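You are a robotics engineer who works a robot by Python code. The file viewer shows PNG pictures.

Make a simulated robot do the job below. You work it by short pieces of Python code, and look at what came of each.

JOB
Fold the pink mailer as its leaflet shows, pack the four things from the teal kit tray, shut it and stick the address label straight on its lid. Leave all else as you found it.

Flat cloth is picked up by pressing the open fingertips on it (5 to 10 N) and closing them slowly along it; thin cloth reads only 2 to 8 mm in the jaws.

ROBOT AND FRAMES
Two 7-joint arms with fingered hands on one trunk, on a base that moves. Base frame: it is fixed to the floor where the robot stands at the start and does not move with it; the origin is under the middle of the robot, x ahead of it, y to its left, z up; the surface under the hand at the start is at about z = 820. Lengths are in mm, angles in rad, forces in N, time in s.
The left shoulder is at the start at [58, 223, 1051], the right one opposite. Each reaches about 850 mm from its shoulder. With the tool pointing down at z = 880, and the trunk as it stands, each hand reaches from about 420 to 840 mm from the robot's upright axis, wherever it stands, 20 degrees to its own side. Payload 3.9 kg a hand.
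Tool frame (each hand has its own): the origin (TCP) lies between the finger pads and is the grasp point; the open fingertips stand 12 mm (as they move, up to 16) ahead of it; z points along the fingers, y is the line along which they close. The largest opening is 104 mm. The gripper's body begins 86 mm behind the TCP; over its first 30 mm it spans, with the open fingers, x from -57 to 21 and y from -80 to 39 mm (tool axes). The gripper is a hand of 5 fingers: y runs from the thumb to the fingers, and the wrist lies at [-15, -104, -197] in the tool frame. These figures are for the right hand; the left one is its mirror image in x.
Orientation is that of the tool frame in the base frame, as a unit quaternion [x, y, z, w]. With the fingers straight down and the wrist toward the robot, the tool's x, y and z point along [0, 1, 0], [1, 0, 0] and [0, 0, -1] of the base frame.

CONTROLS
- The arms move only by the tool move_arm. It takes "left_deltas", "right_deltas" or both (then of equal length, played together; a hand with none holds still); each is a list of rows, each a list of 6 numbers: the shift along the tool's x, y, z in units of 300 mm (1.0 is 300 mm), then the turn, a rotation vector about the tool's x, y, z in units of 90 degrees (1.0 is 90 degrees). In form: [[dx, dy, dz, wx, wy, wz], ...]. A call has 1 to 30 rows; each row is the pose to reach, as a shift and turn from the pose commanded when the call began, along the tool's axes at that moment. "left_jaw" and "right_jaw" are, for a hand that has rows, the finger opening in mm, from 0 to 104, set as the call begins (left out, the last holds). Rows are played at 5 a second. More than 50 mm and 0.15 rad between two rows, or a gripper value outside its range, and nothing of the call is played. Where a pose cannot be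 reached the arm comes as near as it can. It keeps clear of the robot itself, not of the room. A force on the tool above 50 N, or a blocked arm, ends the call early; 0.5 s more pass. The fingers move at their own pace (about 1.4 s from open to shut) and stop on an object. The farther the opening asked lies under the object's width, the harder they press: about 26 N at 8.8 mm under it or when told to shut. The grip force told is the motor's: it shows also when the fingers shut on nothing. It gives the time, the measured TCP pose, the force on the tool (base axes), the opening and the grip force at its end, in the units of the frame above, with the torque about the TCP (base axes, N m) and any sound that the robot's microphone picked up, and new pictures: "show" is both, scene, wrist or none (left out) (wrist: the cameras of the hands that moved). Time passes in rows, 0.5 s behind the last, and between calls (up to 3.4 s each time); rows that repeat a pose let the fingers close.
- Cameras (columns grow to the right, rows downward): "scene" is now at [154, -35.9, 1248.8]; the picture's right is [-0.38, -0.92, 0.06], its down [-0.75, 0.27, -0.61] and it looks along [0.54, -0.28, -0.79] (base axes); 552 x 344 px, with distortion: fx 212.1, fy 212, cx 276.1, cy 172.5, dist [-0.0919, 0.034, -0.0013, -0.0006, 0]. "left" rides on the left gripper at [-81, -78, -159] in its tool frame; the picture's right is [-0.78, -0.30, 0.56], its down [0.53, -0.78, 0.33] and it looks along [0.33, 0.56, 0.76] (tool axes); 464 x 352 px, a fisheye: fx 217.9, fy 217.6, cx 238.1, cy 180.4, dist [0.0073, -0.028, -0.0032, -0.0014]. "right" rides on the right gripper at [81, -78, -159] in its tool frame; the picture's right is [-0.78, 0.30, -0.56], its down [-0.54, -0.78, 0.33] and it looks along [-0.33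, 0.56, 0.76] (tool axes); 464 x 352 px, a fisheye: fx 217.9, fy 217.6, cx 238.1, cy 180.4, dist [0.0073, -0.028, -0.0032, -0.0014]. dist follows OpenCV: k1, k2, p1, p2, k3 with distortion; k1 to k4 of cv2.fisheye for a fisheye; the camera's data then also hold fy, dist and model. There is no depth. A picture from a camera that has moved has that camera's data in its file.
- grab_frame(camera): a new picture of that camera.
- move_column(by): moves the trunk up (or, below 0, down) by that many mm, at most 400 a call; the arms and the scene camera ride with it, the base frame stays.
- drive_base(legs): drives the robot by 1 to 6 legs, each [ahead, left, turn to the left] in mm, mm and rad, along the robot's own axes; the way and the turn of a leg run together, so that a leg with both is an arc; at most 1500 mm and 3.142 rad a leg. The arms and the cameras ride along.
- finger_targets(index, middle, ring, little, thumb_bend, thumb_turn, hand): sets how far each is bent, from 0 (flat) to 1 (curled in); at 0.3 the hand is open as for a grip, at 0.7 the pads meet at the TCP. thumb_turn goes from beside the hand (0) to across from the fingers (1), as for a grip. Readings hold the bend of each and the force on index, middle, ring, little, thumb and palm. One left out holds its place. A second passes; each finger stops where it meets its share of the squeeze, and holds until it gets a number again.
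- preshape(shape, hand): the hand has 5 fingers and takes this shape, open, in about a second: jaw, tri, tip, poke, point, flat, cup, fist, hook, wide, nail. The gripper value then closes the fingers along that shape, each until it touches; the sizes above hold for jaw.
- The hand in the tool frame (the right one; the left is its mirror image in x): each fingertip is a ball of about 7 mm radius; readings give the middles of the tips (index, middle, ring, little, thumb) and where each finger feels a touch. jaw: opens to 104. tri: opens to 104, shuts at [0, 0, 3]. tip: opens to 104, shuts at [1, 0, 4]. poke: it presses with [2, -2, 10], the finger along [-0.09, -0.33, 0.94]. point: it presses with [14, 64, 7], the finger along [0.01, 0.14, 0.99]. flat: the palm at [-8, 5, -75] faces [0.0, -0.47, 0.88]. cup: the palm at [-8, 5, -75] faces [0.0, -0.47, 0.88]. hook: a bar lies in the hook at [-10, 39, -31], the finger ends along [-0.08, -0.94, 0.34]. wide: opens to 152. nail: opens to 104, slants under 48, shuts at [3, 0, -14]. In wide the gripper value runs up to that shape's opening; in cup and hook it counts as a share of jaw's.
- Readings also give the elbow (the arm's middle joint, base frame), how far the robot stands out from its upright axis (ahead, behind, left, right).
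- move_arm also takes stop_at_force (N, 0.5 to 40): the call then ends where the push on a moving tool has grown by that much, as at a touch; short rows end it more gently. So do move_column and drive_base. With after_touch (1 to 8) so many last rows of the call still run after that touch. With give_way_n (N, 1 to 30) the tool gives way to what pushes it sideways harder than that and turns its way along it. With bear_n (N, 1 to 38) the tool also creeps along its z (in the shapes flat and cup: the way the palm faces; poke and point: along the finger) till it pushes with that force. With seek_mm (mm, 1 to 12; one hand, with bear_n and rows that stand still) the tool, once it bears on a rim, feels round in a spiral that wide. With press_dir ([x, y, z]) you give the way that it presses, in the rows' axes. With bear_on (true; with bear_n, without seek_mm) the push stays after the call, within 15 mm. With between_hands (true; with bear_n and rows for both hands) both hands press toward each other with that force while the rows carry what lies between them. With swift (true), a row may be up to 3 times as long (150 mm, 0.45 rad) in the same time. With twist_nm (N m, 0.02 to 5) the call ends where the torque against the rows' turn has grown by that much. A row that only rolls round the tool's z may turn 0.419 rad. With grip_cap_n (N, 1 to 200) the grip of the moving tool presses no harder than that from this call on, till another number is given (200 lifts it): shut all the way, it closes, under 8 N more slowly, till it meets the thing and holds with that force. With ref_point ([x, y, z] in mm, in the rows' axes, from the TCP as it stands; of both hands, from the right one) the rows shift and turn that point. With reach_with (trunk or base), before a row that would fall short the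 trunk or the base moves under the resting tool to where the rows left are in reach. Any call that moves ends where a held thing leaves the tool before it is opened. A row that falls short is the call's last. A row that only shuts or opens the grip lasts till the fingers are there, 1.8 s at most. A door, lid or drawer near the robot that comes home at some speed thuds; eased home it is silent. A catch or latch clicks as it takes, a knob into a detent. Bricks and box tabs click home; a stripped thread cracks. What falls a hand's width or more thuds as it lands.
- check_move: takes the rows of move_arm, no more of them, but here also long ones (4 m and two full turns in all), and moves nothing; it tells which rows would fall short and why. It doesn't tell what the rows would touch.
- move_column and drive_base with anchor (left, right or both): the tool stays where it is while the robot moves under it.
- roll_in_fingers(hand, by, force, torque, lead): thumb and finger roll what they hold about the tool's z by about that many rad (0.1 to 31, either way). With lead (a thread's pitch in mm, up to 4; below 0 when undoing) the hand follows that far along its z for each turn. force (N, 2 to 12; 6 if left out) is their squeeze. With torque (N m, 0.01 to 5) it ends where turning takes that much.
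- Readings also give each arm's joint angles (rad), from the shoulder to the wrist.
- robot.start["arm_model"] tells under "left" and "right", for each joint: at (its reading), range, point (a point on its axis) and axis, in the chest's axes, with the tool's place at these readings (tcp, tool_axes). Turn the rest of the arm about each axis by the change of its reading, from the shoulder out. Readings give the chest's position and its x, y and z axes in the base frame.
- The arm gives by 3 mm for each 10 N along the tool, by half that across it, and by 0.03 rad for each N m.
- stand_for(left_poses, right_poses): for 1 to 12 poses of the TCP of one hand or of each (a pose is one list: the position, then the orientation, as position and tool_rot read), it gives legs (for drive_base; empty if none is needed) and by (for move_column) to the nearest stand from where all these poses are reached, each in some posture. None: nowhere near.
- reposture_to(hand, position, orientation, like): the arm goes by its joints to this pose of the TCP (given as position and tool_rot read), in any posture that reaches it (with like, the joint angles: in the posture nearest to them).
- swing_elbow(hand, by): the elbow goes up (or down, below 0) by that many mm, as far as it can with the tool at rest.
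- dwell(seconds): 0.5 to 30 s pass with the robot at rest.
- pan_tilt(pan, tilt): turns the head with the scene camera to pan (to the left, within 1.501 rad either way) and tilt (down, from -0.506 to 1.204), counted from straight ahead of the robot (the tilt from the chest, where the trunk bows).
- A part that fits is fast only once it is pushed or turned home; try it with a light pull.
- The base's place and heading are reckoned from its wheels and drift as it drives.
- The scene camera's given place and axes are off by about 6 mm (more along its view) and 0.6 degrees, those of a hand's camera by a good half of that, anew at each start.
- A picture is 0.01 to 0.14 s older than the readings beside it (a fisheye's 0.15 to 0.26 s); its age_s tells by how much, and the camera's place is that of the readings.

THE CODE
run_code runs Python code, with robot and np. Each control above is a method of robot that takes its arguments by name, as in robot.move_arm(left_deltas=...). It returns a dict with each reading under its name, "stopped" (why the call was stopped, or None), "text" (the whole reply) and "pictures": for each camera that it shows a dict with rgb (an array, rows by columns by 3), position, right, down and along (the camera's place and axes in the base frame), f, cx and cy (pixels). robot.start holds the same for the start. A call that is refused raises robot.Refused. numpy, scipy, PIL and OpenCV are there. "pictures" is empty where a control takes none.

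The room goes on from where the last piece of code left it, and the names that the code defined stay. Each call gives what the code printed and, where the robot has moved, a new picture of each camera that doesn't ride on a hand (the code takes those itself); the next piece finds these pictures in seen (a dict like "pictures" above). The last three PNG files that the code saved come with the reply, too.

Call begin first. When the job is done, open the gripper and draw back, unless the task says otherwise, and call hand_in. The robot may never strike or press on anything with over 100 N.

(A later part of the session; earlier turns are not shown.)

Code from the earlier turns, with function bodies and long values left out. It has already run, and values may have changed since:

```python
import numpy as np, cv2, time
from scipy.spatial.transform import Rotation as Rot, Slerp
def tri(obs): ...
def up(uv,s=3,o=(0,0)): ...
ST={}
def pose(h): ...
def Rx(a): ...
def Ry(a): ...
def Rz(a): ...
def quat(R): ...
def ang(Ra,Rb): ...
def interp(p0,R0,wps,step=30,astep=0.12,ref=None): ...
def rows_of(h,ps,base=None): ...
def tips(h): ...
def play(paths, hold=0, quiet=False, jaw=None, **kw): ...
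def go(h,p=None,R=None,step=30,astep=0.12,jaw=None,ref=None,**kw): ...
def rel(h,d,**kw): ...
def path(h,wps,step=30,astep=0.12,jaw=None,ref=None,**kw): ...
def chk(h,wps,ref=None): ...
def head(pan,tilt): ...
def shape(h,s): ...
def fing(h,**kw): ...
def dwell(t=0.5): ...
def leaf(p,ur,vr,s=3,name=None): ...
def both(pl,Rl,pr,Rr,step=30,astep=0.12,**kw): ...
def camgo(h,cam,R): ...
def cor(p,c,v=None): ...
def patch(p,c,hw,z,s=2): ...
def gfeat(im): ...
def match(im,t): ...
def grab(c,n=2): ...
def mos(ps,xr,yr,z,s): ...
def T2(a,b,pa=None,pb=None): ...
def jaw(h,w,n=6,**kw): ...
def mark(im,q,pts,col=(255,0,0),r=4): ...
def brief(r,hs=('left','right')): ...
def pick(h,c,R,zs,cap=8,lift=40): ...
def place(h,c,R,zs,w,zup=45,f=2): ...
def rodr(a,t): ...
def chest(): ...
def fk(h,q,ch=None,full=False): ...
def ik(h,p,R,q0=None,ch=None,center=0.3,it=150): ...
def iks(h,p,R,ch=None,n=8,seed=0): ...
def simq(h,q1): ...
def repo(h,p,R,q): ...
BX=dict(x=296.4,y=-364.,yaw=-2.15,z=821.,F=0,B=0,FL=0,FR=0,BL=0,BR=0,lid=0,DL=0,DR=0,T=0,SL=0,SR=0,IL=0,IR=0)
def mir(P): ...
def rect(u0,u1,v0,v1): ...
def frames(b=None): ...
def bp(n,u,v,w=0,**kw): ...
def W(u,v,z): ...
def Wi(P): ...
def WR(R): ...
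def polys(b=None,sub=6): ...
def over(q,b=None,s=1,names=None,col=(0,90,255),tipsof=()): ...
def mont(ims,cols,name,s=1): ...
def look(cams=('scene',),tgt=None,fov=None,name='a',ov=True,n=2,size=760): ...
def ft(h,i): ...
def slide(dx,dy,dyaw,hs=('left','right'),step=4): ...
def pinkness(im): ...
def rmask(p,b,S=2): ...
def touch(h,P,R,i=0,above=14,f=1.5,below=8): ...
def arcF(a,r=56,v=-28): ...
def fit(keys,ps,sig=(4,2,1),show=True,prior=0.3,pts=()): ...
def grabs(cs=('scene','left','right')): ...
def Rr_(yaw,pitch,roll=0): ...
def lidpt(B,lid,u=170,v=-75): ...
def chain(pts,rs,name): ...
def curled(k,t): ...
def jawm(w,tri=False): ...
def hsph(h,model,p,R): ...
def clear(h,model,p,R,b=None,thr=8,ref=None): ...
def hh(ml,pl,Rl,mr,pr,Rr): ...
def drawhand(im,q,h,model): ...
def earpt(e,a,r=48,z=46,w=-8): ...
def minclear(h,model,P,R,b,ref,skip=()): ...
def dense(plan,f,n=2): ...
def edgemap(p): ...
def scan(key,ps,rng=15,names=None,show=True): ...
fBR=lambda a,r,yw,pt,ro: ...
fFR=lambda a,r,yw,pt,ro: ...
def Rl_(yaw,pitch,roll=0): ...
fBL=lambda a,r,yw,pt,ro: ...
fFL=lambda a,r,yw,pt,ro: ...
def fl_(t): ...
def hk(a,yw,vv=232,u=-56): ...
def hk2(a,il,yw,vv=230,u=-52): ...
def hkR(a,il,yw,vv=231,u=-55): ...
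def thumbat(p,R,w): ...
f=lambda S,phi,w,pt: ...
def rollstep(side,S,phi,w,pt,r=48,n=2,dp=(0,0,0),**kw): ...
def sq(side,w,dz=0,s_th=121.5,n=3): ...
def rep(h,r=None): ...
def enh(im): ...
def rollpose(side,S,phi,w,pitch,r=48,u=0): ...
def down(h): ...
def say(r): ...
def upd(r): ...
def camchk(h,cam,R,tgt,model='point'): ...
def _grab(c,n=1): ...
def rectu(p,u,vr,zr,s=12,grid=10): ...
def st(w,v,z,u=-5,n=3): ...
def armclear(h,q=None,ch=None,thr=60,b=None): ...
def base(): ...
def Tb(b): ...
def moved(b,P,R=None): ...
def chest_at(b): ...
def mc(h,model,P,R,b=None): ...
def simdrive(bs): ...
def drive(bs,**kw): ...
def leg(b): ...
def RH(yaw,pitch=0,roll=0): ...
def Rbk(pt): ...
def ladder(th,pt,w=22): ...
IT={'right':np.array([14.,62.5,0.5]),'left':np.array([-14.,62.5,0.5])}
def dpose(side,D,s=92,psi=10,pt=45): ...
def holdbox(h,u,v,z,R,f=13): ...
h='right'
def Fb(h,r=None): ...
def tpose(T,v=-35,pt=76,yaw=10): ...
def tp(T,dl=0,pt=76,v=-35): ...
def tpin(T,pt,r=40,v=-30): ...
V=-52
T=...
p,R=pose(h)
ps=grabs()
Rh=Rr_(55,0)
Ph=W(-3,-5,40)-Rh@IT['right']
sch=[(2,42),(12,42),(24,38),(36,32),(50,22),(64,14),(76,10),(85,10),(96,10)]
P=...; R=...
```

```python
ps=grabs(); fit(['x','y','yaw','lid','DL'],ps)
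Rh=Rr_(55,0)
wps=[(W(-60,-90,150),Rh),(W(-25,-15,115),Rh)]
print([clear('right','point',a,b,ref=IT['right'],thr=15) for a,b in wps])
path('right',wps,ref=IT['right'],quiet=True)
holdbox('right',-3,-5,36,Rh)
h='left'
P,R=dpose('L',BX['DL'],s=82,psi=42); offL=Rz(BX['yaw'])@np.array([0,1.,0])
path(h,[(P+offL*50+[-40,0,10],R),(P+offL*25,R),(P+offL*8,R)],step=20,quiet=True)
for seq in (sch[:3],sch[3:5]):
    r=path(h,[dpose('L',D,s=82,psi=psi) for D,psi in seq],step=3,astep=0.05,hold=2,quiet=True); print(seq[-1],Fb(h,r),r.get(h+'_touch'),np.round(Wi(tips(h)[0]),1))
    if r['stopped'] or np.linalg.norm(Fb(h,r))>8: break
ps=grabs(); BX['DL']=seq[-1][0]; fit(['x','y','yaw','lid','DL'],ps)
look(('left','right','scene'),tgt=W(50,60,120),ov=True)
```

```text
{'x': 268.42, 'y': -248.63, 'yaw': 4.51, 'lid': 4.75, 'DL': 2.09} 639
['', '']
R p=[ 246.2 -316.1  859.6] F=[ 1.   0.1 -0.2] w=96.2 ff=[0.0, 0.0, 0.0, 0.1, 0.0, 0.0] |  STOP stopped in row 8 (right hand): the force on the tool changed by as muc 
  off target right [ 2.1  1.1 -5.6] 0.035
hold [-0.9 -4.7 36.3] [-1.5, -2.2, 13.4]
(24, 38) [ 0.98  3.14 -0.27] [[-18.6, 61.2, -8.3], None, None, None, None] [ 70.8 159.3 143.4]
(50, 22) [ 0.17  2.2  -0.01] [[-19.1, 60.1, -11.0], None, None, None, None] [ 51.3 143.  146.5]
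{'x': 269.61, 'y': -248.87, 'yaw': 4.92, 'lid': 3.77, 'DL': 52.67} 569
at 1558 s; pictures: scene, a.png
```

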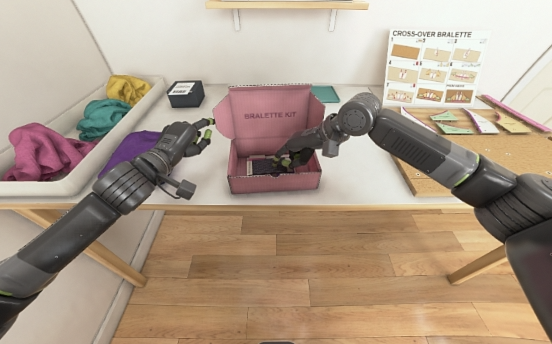

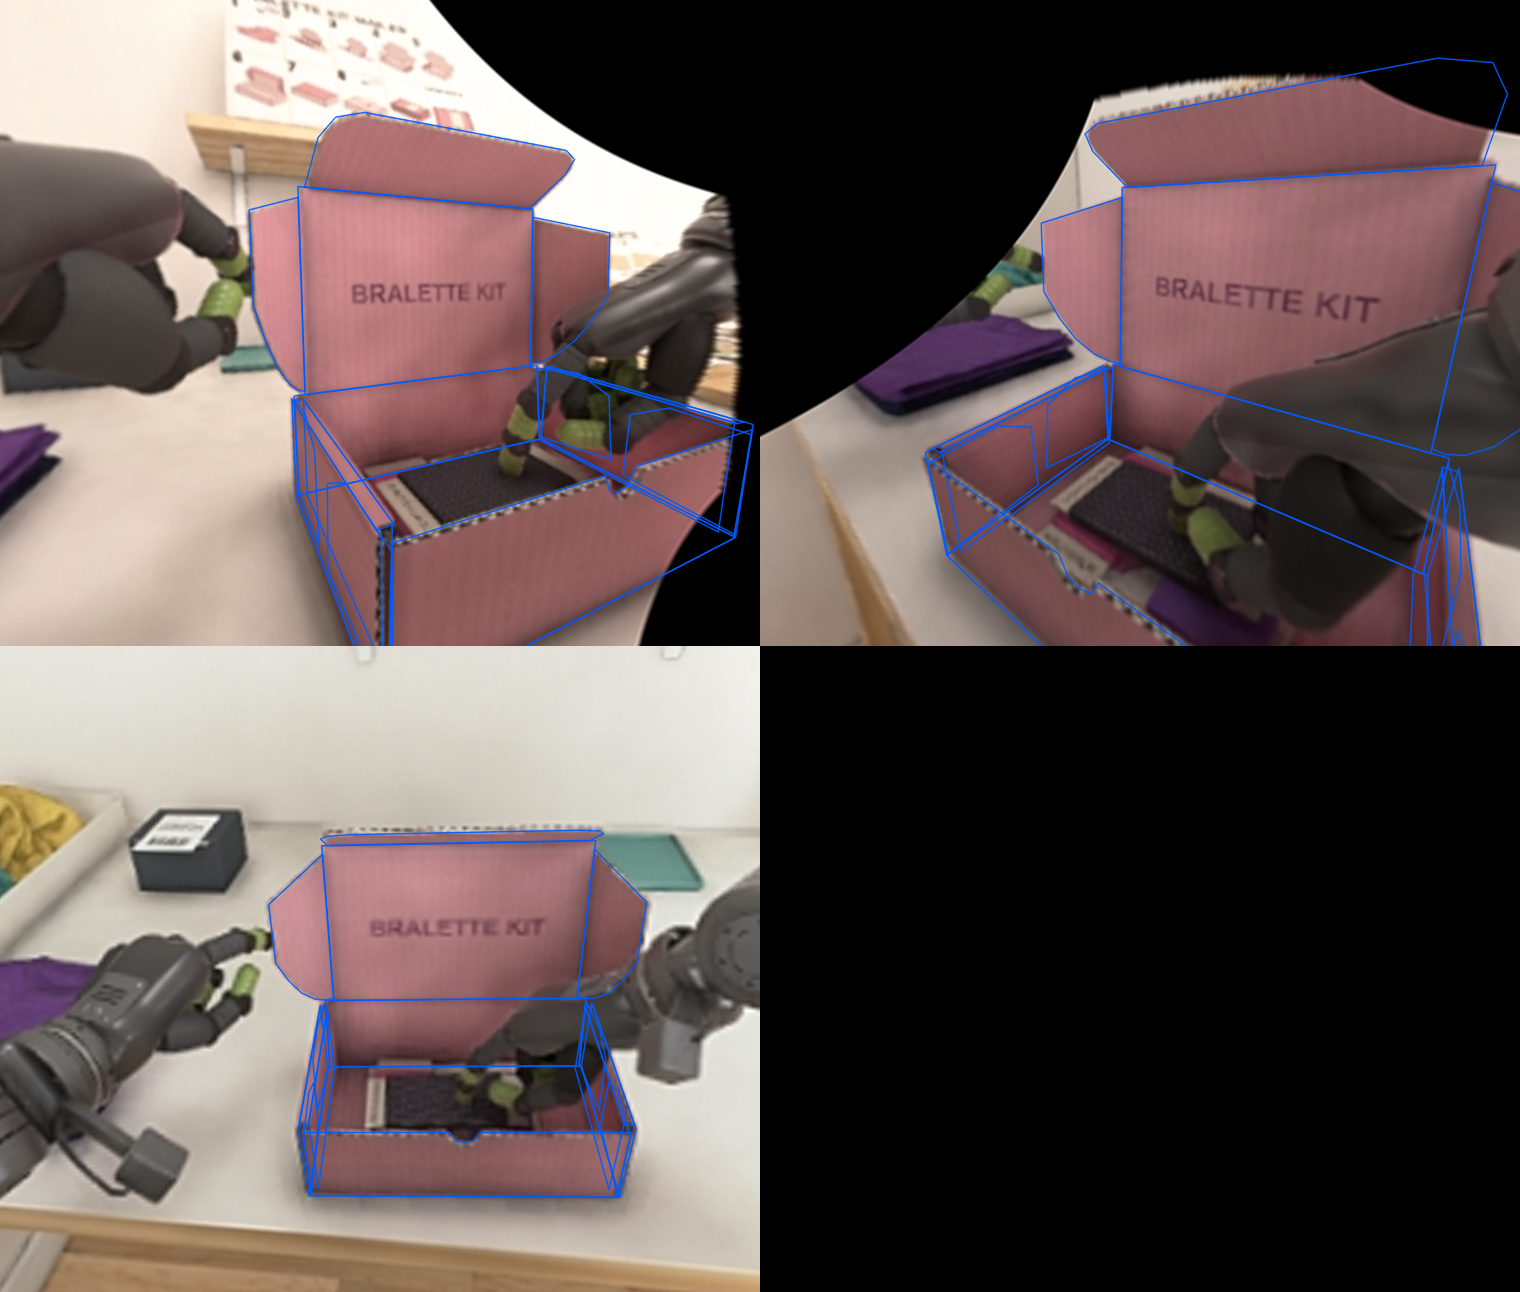

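```python
r=path(h,[dpose('L',D,s=82,psi=psi) for D,psi in sch[5:]],step=3,astep=0.05,hold=3,quiet=True); print(Fb(h,r),r.get(h+'_touch'))
BX['DL']=96; scan('DL',grabs(),12)
path(h,[dpose('L',D,s=82,psi=10) for D in (80,66,56)],step=5,quiet=True); rel(h,offL*30,quiet=True)
go('left',W(-60,210,200),Rl_(40,15),quiet=True)
rel('right',(0,0,15),step=4,quiet=True)
path('right',[(W(-25,-15,115),Rh),(W(-60,-90,160),Rh)],ref=IT['right'],quiet=True)
go('right',W(-60,-210,200),Rr_(40,15),quiet=True)
shape('left','tri'); shape('right','tri')
BX['DL']=62; ps=grabs(); fit(['x','y','yaw','B','lid','DL','DR','T'],ps)
look(('left','right','scene'),tgt=W(30,0,110),fov={'left':70,'right':70,'scene':45},ov=True)
```

```text
[0.39 2.21 0.4 ] [[-18.2, 67.6, 4.2], None, None, None, None]
DL 95.0 per cam [96.5 98.  91.5] [0.29 0.37 0.26]
  off target right [-0.7 -2.  -8.7] 0.031
{'x': 268.41, 'y': -248.31, 'yaw': 4.32, 'B': 82.41, 'lid': 4.76, 'DL': 60.86, 'DR': 63.45, 'T': 61.46} 839
at 1575 s; pictures: scene, a.png
```

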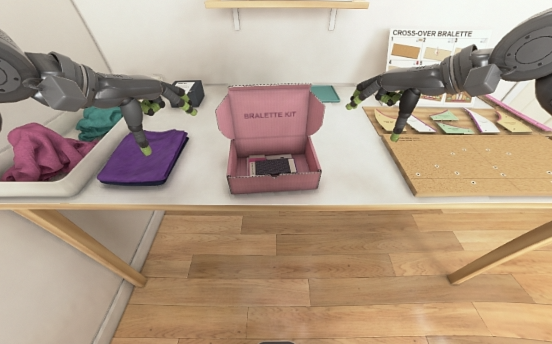

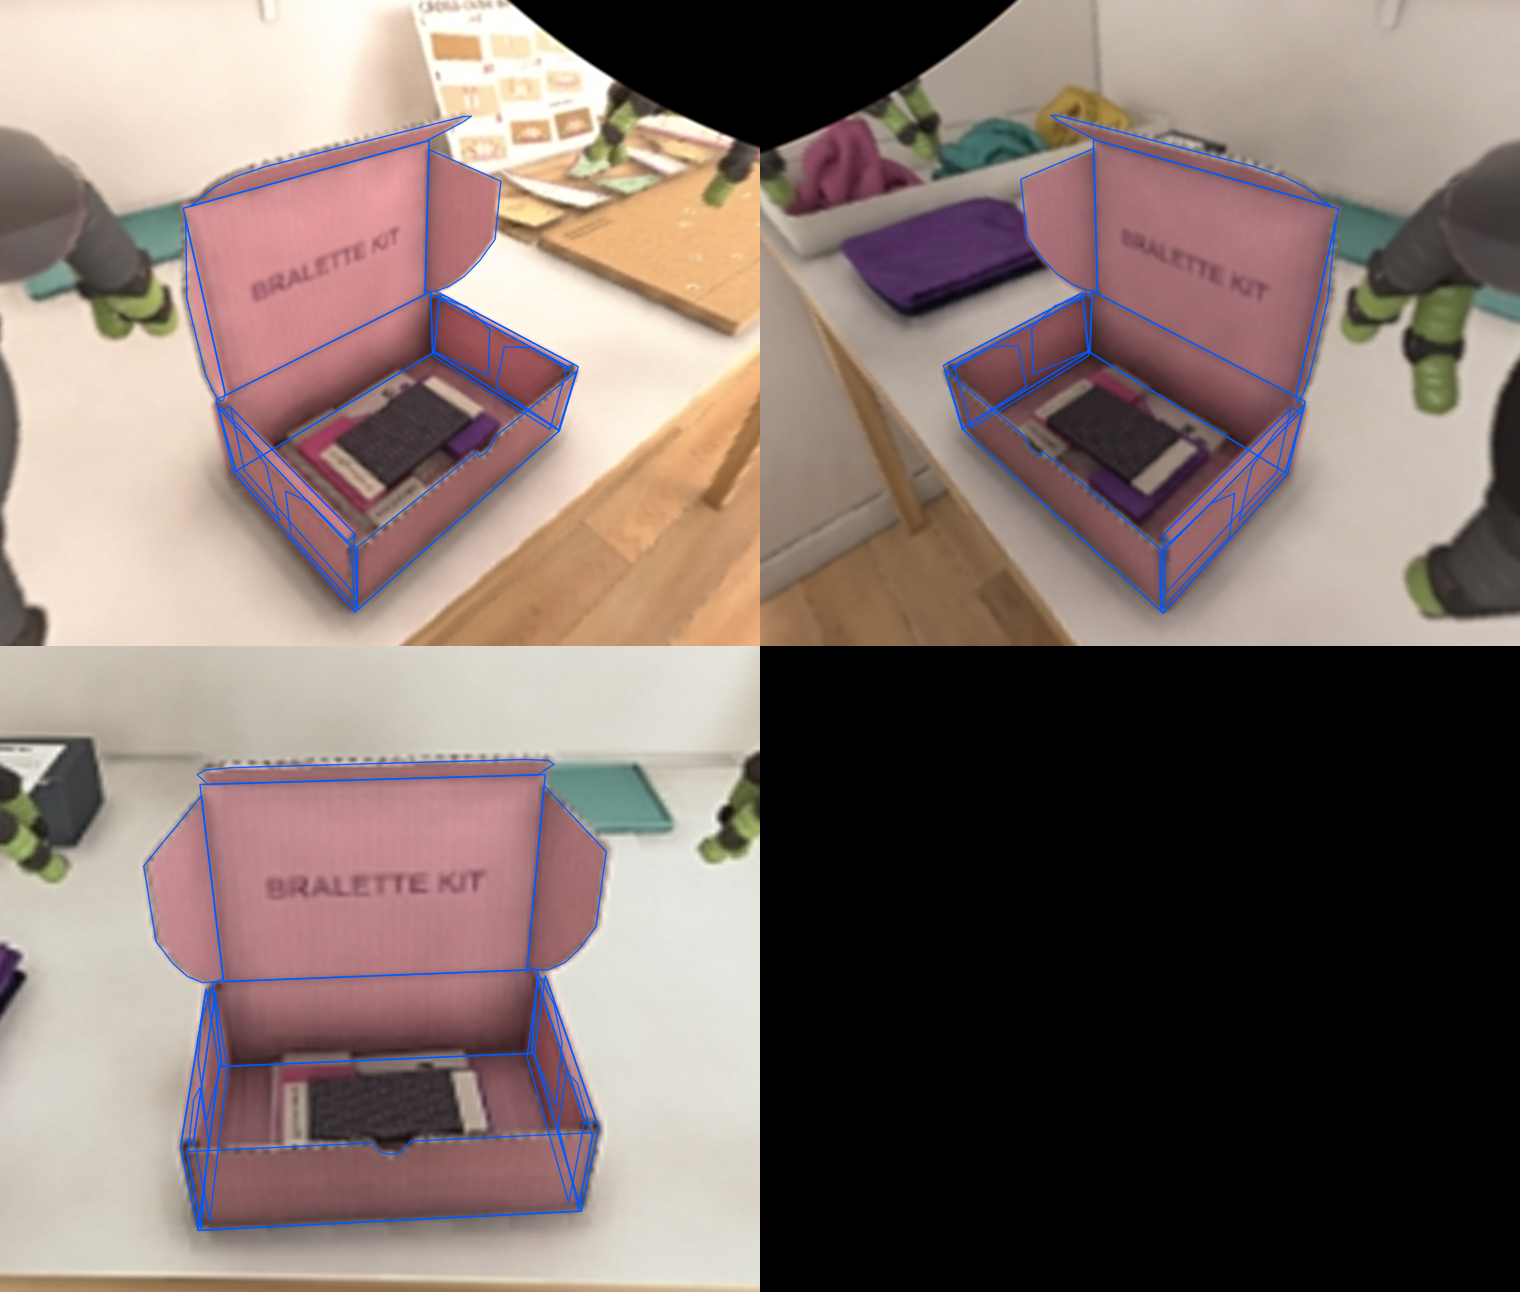

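```python
def lidb(al,B=None,**kw):
    B=BX['B'] if B is None else B
    return dict(B=B,lid=180-B-al,**kw)
def corner(side,al,B,D=95,out=0,st=98,dt=42,sf=112,vf=70,nf=8.5,zpref=None):
    h='left' if side=='L' else 'right'; sg=1 if side=='L' else -1
    b=lidb(al,B,**{'D'+side:D})
    th=bp('D'+side,139.5+st,sg*(103+dt),-8.5,**b); fi=bp('lid',139.5+sf,sg*vf,-nf,**b)
    y=fi-th; w=np.linalg.norm(y)-14; y/=np.linalg.norm(y)
    zp=np.array([0,0,-1.]) if zpref is None else Rz(BX['yaw'])@(np.array(zpref)*[1,sg,1])
    z=zp-y*(zp@y); z/=np.linalg.norm(z); R=np.stack([np.cross(y,z),y,z],1)
    P=(th+fi)/2-3.3*z+Rz(BX['yaw'])@np.array([0,sg*out,0])
    return P,R,w
for al,B in [(92,83),(80,87),(68,88),(56,88),(44,88)]:
    PL,RL,w=corner('L',al,B); PR,RR,_=corner('R',al,B); b=lidb(al,B,DL=95,DR=95)
    print(al,round(w,1),np.round(Wi(PR)),clear('right',jawm(w,True),PR,RR,b=b,thr=7),'|',hh(jawm(w,True),PL,RL,jawm(w,True),PR,RR),np.round(ik('left',PL,RL)[1:],2),np.round(ik('right',PR,RR)[1:],2))
PR,RR,w=corner('R',92,83,out=38,nf=13)
for dz in (0,30,60,90): print(dz,clear('right',jawm(w,True),PR+[0,0,dz],RR,thr=10))
```

```text
92 51.1 [ 66. -89. 178.] f0_1/lid:-5 f0_1/T:-5 f0_2/lid:-4 t2/DR:-0 f2_1/lid:1 f2_1/T:2 t1/DR:3 f0_2/T:3 f0_0/T:4 f2_0/lid:4 f2_0/T:5 f0_0/lid:5 f1_2/lid:6 f2_1/DR:7 f1_1/T:7 f1_1/lid:7 | hands f0_0/f0_0:102 [0.   0.83] [0.   0.88]
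80 51.1 [ 39. -90. 173.] f0_2/lid:-5 f0_1/lid:-3 f0_1/T:-3 t2/DR:-0 f2_1/lid:1 f0_2/T:3 f2_1/T:4 f2_0/lid:4 t1/DR:5 f2_1/DR:5 f2_0/T:5 f1_2/lid:6 f0_0/T:6 f0_0/lid:6 | hands f0_1/f0_1:108 [0.   0.83] [0.   0.98]
68 51.1 [ 18. -90. 163.] f0_2/lid:-5 f0_1/lid:-2 f0_1/T:-1 t2/DR:-0 f0_2/T:3 f2_1/lid:4 f2_1/DR:6 f1_2/lid:6 f2_0/lid:6 t1/DR:7 | hands f0_2/f0_2:112 [0.   0.67] [0.   0.81]
56 51.1 [ -0. -90. 150.] f0_2/lid:-5 t2/DR:-0 f0_1/lid:0 f0_1/T:2 f0_2/T:4 f1_2/lid:6 | hands f0_2/f0_2:113 [0.01 0.59] [0.   0.75]
44 51.1 [-15. -91. 132.] f0_2/lid:-5 t2/DR:-0 f0_1/lid:3 f0_1/T:5 f1_2/lid:6 f0_2/T:6 | hands f0_2/f0_2:115 [0.   0.61] [0.   0.79]
0 f0_1/T:-3 f0_1/lid:-3 f0_2/lid:-2 f0_2/DR:-2 f0_1/DR:-1 f0_2/T:4 f0_0/T:5 f0_0/lid:5 t2/DR:9
30 f0_2/lid:-3 f0_2/T:-3 f0_2/DR:2
60 
90
at 1575 s; pictures: none, as the robot has not moved
```

```python
def corner(side,al,B,D=95,out=0,st=98,dt=42,sf=116,vf=68,nf=8.5,zpref=(-0.12,0,-1)):
    sg=1 if side=='L' else -1
    b=lidb(al,B,**{'D'+side:D})
    th=bp('D'+side,139.5+st,sg*(103+dt),-8.5,**b); fi0=bp('lid',139.5+sf,sg*vf,-nf,**b); fi=fi0.copy()
    zp=Rz(BX['yaw'])@(np.array(zpref,float)*[1,sg,1])
    for it in range(4):
        y=fi-th; w=np.linalg.norm(y)-14; y/=np.linalg.norm(y)
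        z=zp-y*(zp@y); z/=np.linalg.norm(z); R=np.stack([np.cross(y,z),y,z],1)
        fi=fi0-R@np.array([-sg*6.,0,1])
    return (th+fi)/2-3*z+Rz(BX['yaw'])@np.array([0,sg*out,0]),R,w
for al,B in [(92,83),(80,87),(68,88),(56,88),(44,88)]:
    PL,RL,w=corner('L',al,B); PR,RR,_=corner('R',al,B); b=lidb(al,B,DL=95,DR=95)
    print(al,round(w,1),np.round(Wi(PR)),clear('right',jawm(w),PR,RR,b=b,thr=7),'|',hh(jawm(w),PL,RL,jawm(w),PR,RR),np.round(ik('left',PL,RL)[1:],2),np.round(ik('right',PR,RR)[1:],2))
for out in (30,36):
    PR,RR,w=corner('R',94,83,out=out,nf=12)
    for dz in (0,20,40,70): print(out,dz,round(w),clear('right',jawm(w),PR+[0,0,dz],RR,thr=10))
```

```text
92 52.9 [ 68. -91. 180.] t2/DR:-0 f0_1/lid:-0 f0_1/T:-0 f0_2/lid:1 f0_2/T:3 t1/DR:4 | hands f0_1/f0_1:118 [0.   0.86] [0.   0.93]
80 52.9 [ 40. -91. 175.] t2/DR:-0 f0_2/lid:1 f0_1/lid:1 f0_1/T:2 f0_2/T:4 t1/DR:6 | hands f0_1/f0_1:121 [0.  0.8] [0.   0.95]
68 52.9 [ 19. -92. 165.] t2/DR:-0 f0_2/lid:1 f0_1/lid:3 f0_1/T:4 f0_2/T:6 | hands f0_2/f0_2:122 [0.   0.66] [0.   0.81]
56 52.9 [  1. -92. 151.] t2/DR:-0 f0_2/lid:1 f0_1/lid:6 f0_1/T:7 | hands f0_2/f0_2:122 [0.   0.61] [0.   0.78]
44 52.9 [-13. -92. 134.] t2/DR:-0 f0_2/lid:1 | hands f0_2/f0_2:122 [0.   0.68] [0.   0.87]
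30 0 56 t1/DR:4 t2/DR:4 f0_1/lid:5 f0_1/T:5 f0_2/lid:6 f0_2/DR:7 f0_1/DR:7 f0_2/T:8
30 20 56 t2/DR:4 f0_2/lid:5 f0_2/T:5 f0_2/DR:6
30 40 56 
30 70 56 
36 0 56 f0_1/lid:5 f0_1/DR:6 f0_1/T:6 f0_2/lid:6 f0_2/DR:6 f0_2/T:8 t2/DR:9 t1/DR:9
36 20 56 f0_2/lid:5 f0_2/DR:5 f0_2/T:6 t2/DR:9
36 40 56 
36 70 56
at 1575 s; pictures: none, as the robot has not moved
```

```python
def bothpath(wl,wr,step=20,astep=0.08,**kw):
    pl,pr=[],[]; a=pose('left'); b=pose('right')
    for x,y in zip(wl,wr):
        n=max(len(interp(*a,[x],step,astep)),len(interp(*b,[y],step,astep)))
        for lst,(p0,R0),(p1,R1) in ((pl,a,x),(pr,b,y)):
            rv=Rot.from_matrix(R0.T@R1).as_rotvec()
            lst+= [(p0+(np.asarray(p1)-p0)*i/n,R0@Rot.from_rotvec(rv*i/n).as_matrix()) for i in range(1,n+1)]
        a=(np.asarray(x[0],float),x[1]); b=(np.asarray(y[0],float),y[1])
    return play({'left':pl,'right':pr},**kw)
def st2(r):
    for k in ('left','right'): print('  ',k,Fb(k,r),ST[k+'_width'],ST[k+'_finger forces'],'idx',np.round(Wi(tips(k)[0]),1),'th',np.round(Wi(tips(k)[4]),1))
shape('left','jaw'); shape('right','jaw')
al0=180-BX['B']-BX['lid']; B0=BX['B']; print(al0)
def C2(al,B,dz=0,**kw):
    L=corner('L',al,B,**kw); R=corner('R',al,B,**kw); return (L[0]+[0,0,dz],L[1]),(R[0]+[0,0,dz],R[1])
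def run(seq,**kw):
    return bothpath([s[0] for s in seq],[s[1] for s in seq],**kw)
r=run([C2(al0+1.5,B0,75,out=60,nf=9),C2(al0+1.5,B0,60,out=35,nf=9)],jaw={'left':53,'right':53},quiet=True)
r=run([C2(al0+1.5,B0,0,out=35,nf=9)],step=8,hold=1,quiet=True); st2(r)
r=run([C2(al0+1,B0,0,out=15),C2(al0,B0,0,out=0)],step=3,hold=2,quiet=True); st2(r)
BX.update(DL=95,DR=95); ps=grabs(); fit(['x','y','yaw','lid','T'],ps); scan('DL',ps,12); scan('DR',ps,12)
look(('left','right','scene'),tgt=W(40,0,110),fov={'left':90,'right':90,'scene':45},ov=True)
```

```text
92.83
   left [-0.11 -0.19  0.5 ] 52.8 [0.1, 0.1, 0.0, 0.0, 0.0, 0.0] idx [ 98.4 102.3 182.5] th [ 46.5 140.8 169.9]
   right [-0.05  0.71 -0.5 ] 52.2 [0.1, 0.1, 0.1, 0.0, 0.0, 0.0] idx [  97.6 -103.   184.6] th [  43.2 -143.3  170.9]
   left [-0.58  1.66  0.44] 52.8 [0.2, 0.0, 0.1, 0.0, 1.7, 0.1] idx [ 95.9  67.7 184.8] th [ 43.9 107.8 170.7]
   right [-0.   -2.06  0.54] 52.9 [1.0, 0.1, 0.0, 0.0, 1.5, 0.0] idx [ 96.3 -69.  183.8] th [  42.6 -109.5  168.1]
{'x': 266.48, 'y': -249.29, 'yaw': 4.28, 'lid': 3.31, 'T': 63.16} 1466
DL 91.5 per cam [94.  91.5 91.5] [0.24 0.32 0.07]
DR 94.0 per cam [93.5 92.  94.5] [0.16 0.14 0.08]
at 1585 s; pictures: scene, a.png
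```

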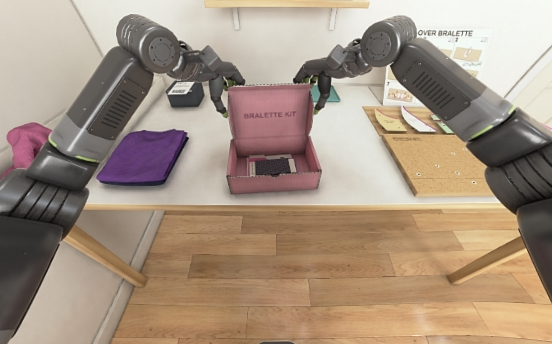

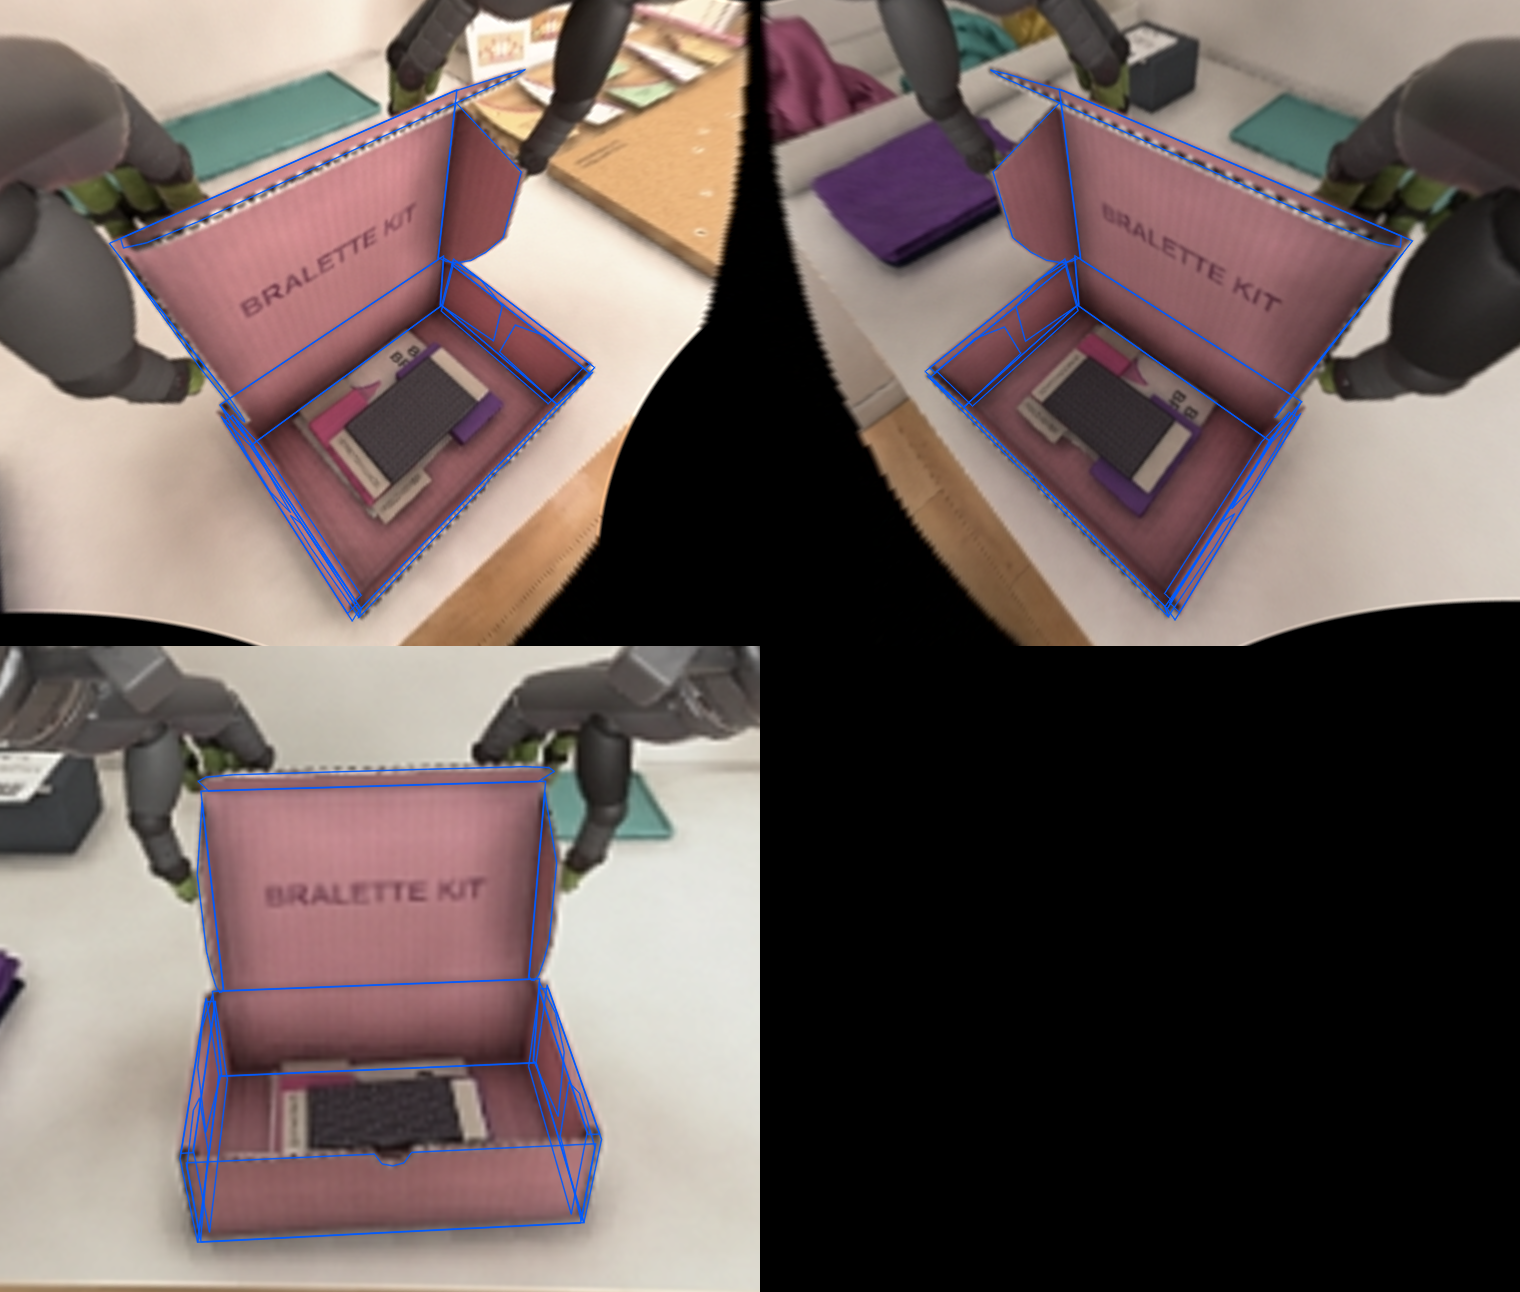

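```python
BX.update(x=267.3,y=-248.8)
def CS(al,B,k=0,out=-1.5): return C2(al,B,0,out=out,st=98-k,sf=116-k)
r=run([CS(88,84,1),CS(80,86,3),CS(70,87,5)],step=3,astep=0.03,hold=2,quiet=True); st2(r)
BX.update(lidb(70,87)); ps=grabs(); fit(['x','y','yaw','lid','B','T'],ps); scan('DL',ps,12); scan('DR',ps,12); print(180-BX['B']-BX['lid'])
look(('left','right','scene'),tgt=W(40,0,90),fov={'left':90,'right':90,'scene':40},ov=False)
```

```text
left [0.6  1.18 1.28] 49.9 [2.3, 0.0, 0.0, 0.0, 1.6, 0.0] idx [ 45.1  67.  175.1] th [  5.4 106.2 141.7]
   right [ 0.6  -1.39  0.2 ] 52.9 [0.2, 0.0, 0.1, 0.0, 1.3, 0.0] idx [ 44.8 -64.9 178. ] th [   1.1 -105.3  142.7]
{'x': 261.9, 'y': -249.43, 'yaw': 3.65, 'lid': 16.13, 'B': 89.55, 'T': 63.44} 1177
DL 97.5 per cam [ 97.  100.   96.5] [0.24 0.15 0.05]
DR 97.5 per cam [96.  96.5 82. ] [0.18 0.12 0.18]
74.32000000000001
at 1590 s; pictures: scene, a.png
```

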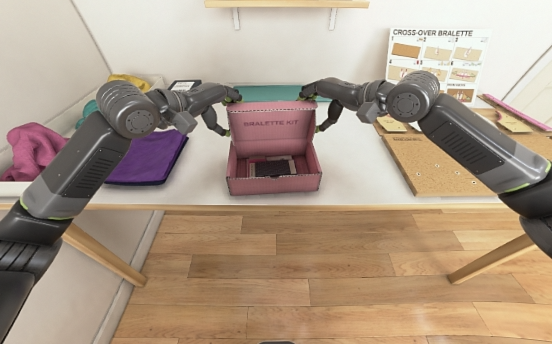

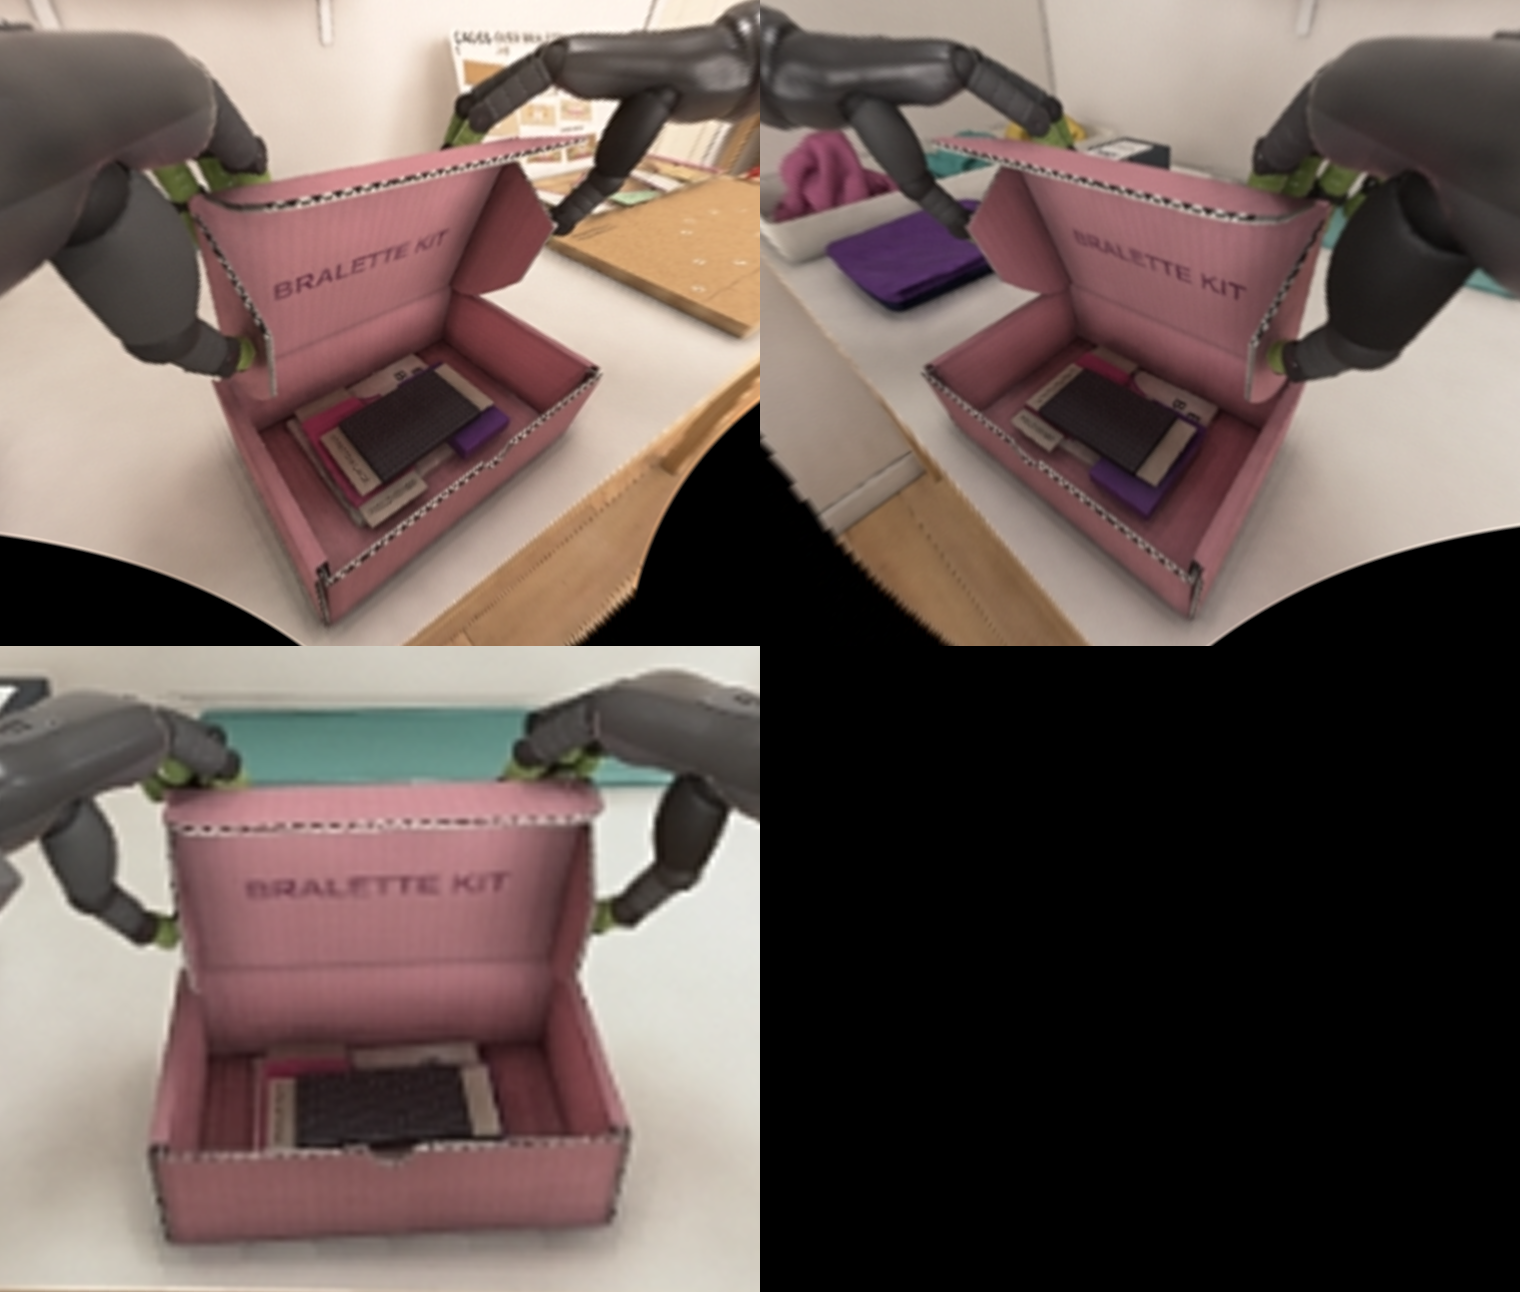

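```python
BX.update(x=262.5,y=-249.3,yaw=3.9)
for seq in ([CS(66,89.5,8,-0.5),CS(58,89.5,11,-0.5)],[CS(51,89.5,14,-0.5),CS(44,89.5,16,-0.5)]):
    r=run(seq,step=3,astep=0.03,hold=2,quiet=True); st2(r)
    if max(np.linalg.norm(Fb(k,r)) for k in ('left','right'))>7: break
BX.update(lidb(47,89.5)); ps=grabs(); fit(['x','y','yaw','lid','T'],ps); print(180-BX['B']-BX['lid'])
look(('left','right','scene'),tgt=W(20,0,80),fov={'left':90,'right':90,'scene':40},ov=False)
```

```text
left [0.17 0.41 1.7 ] 49.9 [1.1, 0.1, 0.1, 0.1, 0.9, 0.1] idx [ 22.1  67.4 163.7] th [-11.1 107.5 121.9]
   right [ 0.03 -0.95  1.  ] 53.1 [0.4, 0.0, 0.0, 0.1, 1.2, 0.1] idx [ 24.2 -68.1 162.3] th [ -10.1 -108.7  119. ]
   left [0.32 1.3  1.95] 49.6 [0.9, 0.0, 0.1, 0.1, 1.2, 0.1] idx [  5.7  69.1 144.2] th [-15.3 108.4  95.7]
   right [ 0.21 -1.18  0.88] 53.1 [1.1, 0.0, 0.0, 0.1, 0.8, 0.0] idx [  4.6 -66.7 146.2] th [ -18.1 -105.6   95.9]
{'x': 256.05, 'y': -250.39, 'yaw': 3.12, 'lid': 43.02, 'T': 63.25} 868
47.48
at 1595 s; pictures: scene, a.png
```

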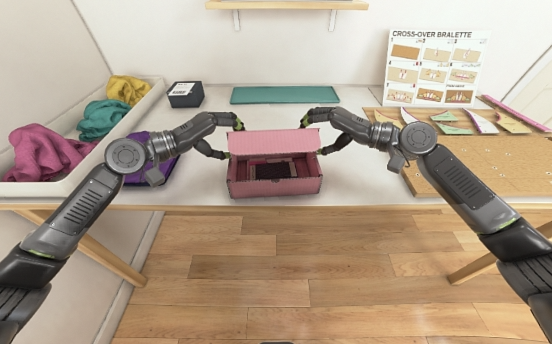

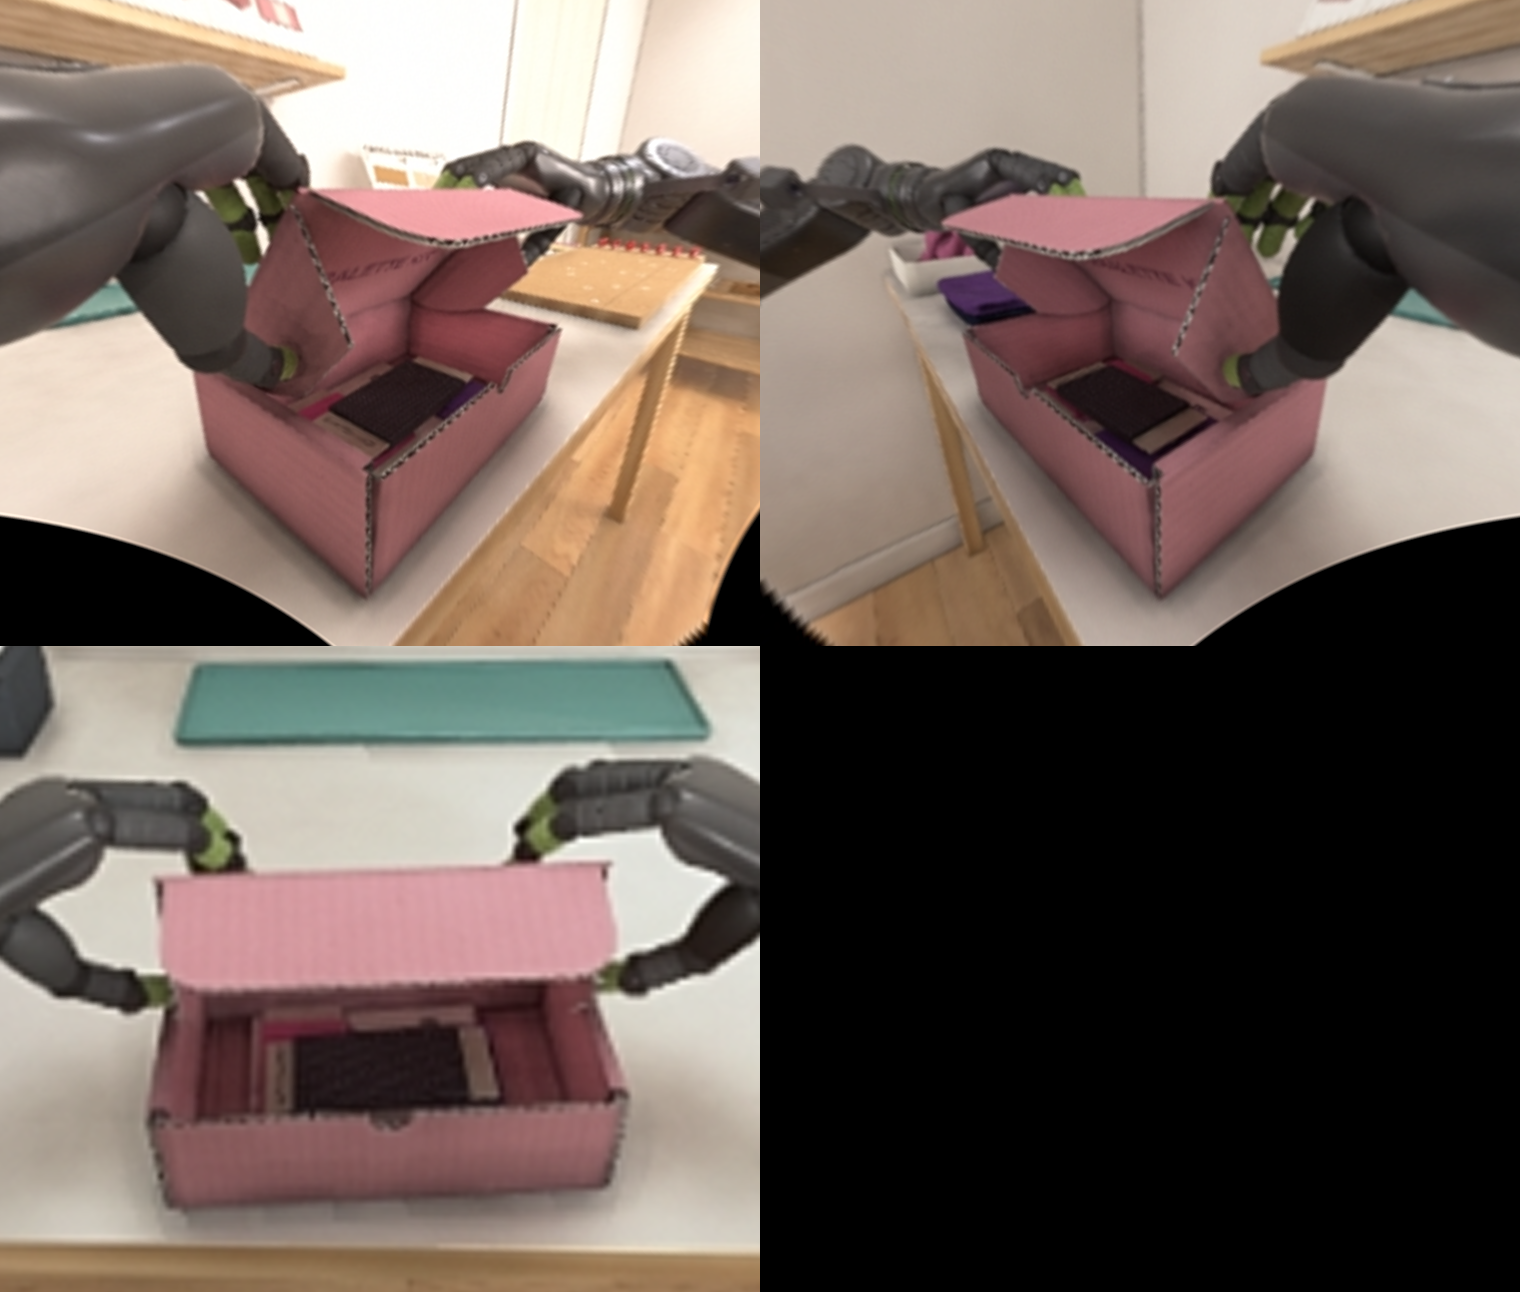

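```python
r=run([CS(40.5,89.5,12,0)],step=3,astep=0.03,hold=2,quiet=True); st2(r)
# left lets go
h='left'; p,R=pose(h)
go(h,p+offL*12+[3,0,6],R,step=3,quiet=True); go(h,p+offL*45+[0,0,55],R,step=12,quiet=True)
go(h,W(0,130,190),Rl_(80,5),quiet=True); shape(h,'point')
BX.update(DL=90,DR=92); ps=grabs(); fit(['x','y','yaw','lid','T'],ps); al=180-BX['B']-BX['lid']; print(al)
Rp=Rl_(85,0)
for a_ in (al,25,0):
    tip=bp('lid',139.5+70,12,-8.5,**lidb(a_,89.5)); print(a_,np.round(Wi(tip)),clear(h,'point',tip,Rp,b=lidb(a_,89.5),ref=IT[h],thr=10),hh('point',tip-Rp@IT[h],Rp,jawm(53),*pose('right')))
look(('left','right','scene'),tgt=W(0,0,80),fov={'left':80,'right':90,'scene':40},ov=True)
```

```text
left [0.65 0.4  0.83] 49.7 [1.4, 0.1, 0.0, 0.0, 1.0, 0.0] idx [ -1.6  67.7 141.9] th [-19.7 108.9  91.4]
   right [ 0.11 -0.63  0.43] 52.3 [1.0, 0.1, 0.1, 0.0, 0.9, 0.0] idx [ -0.9 -70.9 143.6] th [ -21.9 -110.9   92.2]
{'x': 243.52, 'y': -252.15, 'yaw': 3.48, 'lid': 45.06, 'T': 61.74} 451
45.44
45.44 [ 29.  12. 125.] i2/lid:1 t1/lid:9 hands i1/f0_2:70
25 [ 12.  12. 107.] i2/lid:1 hands i1/f0_2:70
0 [ 2. 12. 78.] i2/lid:1 hands i0/f0_2:74
at 1603 s; pictures: scene, a.png
```

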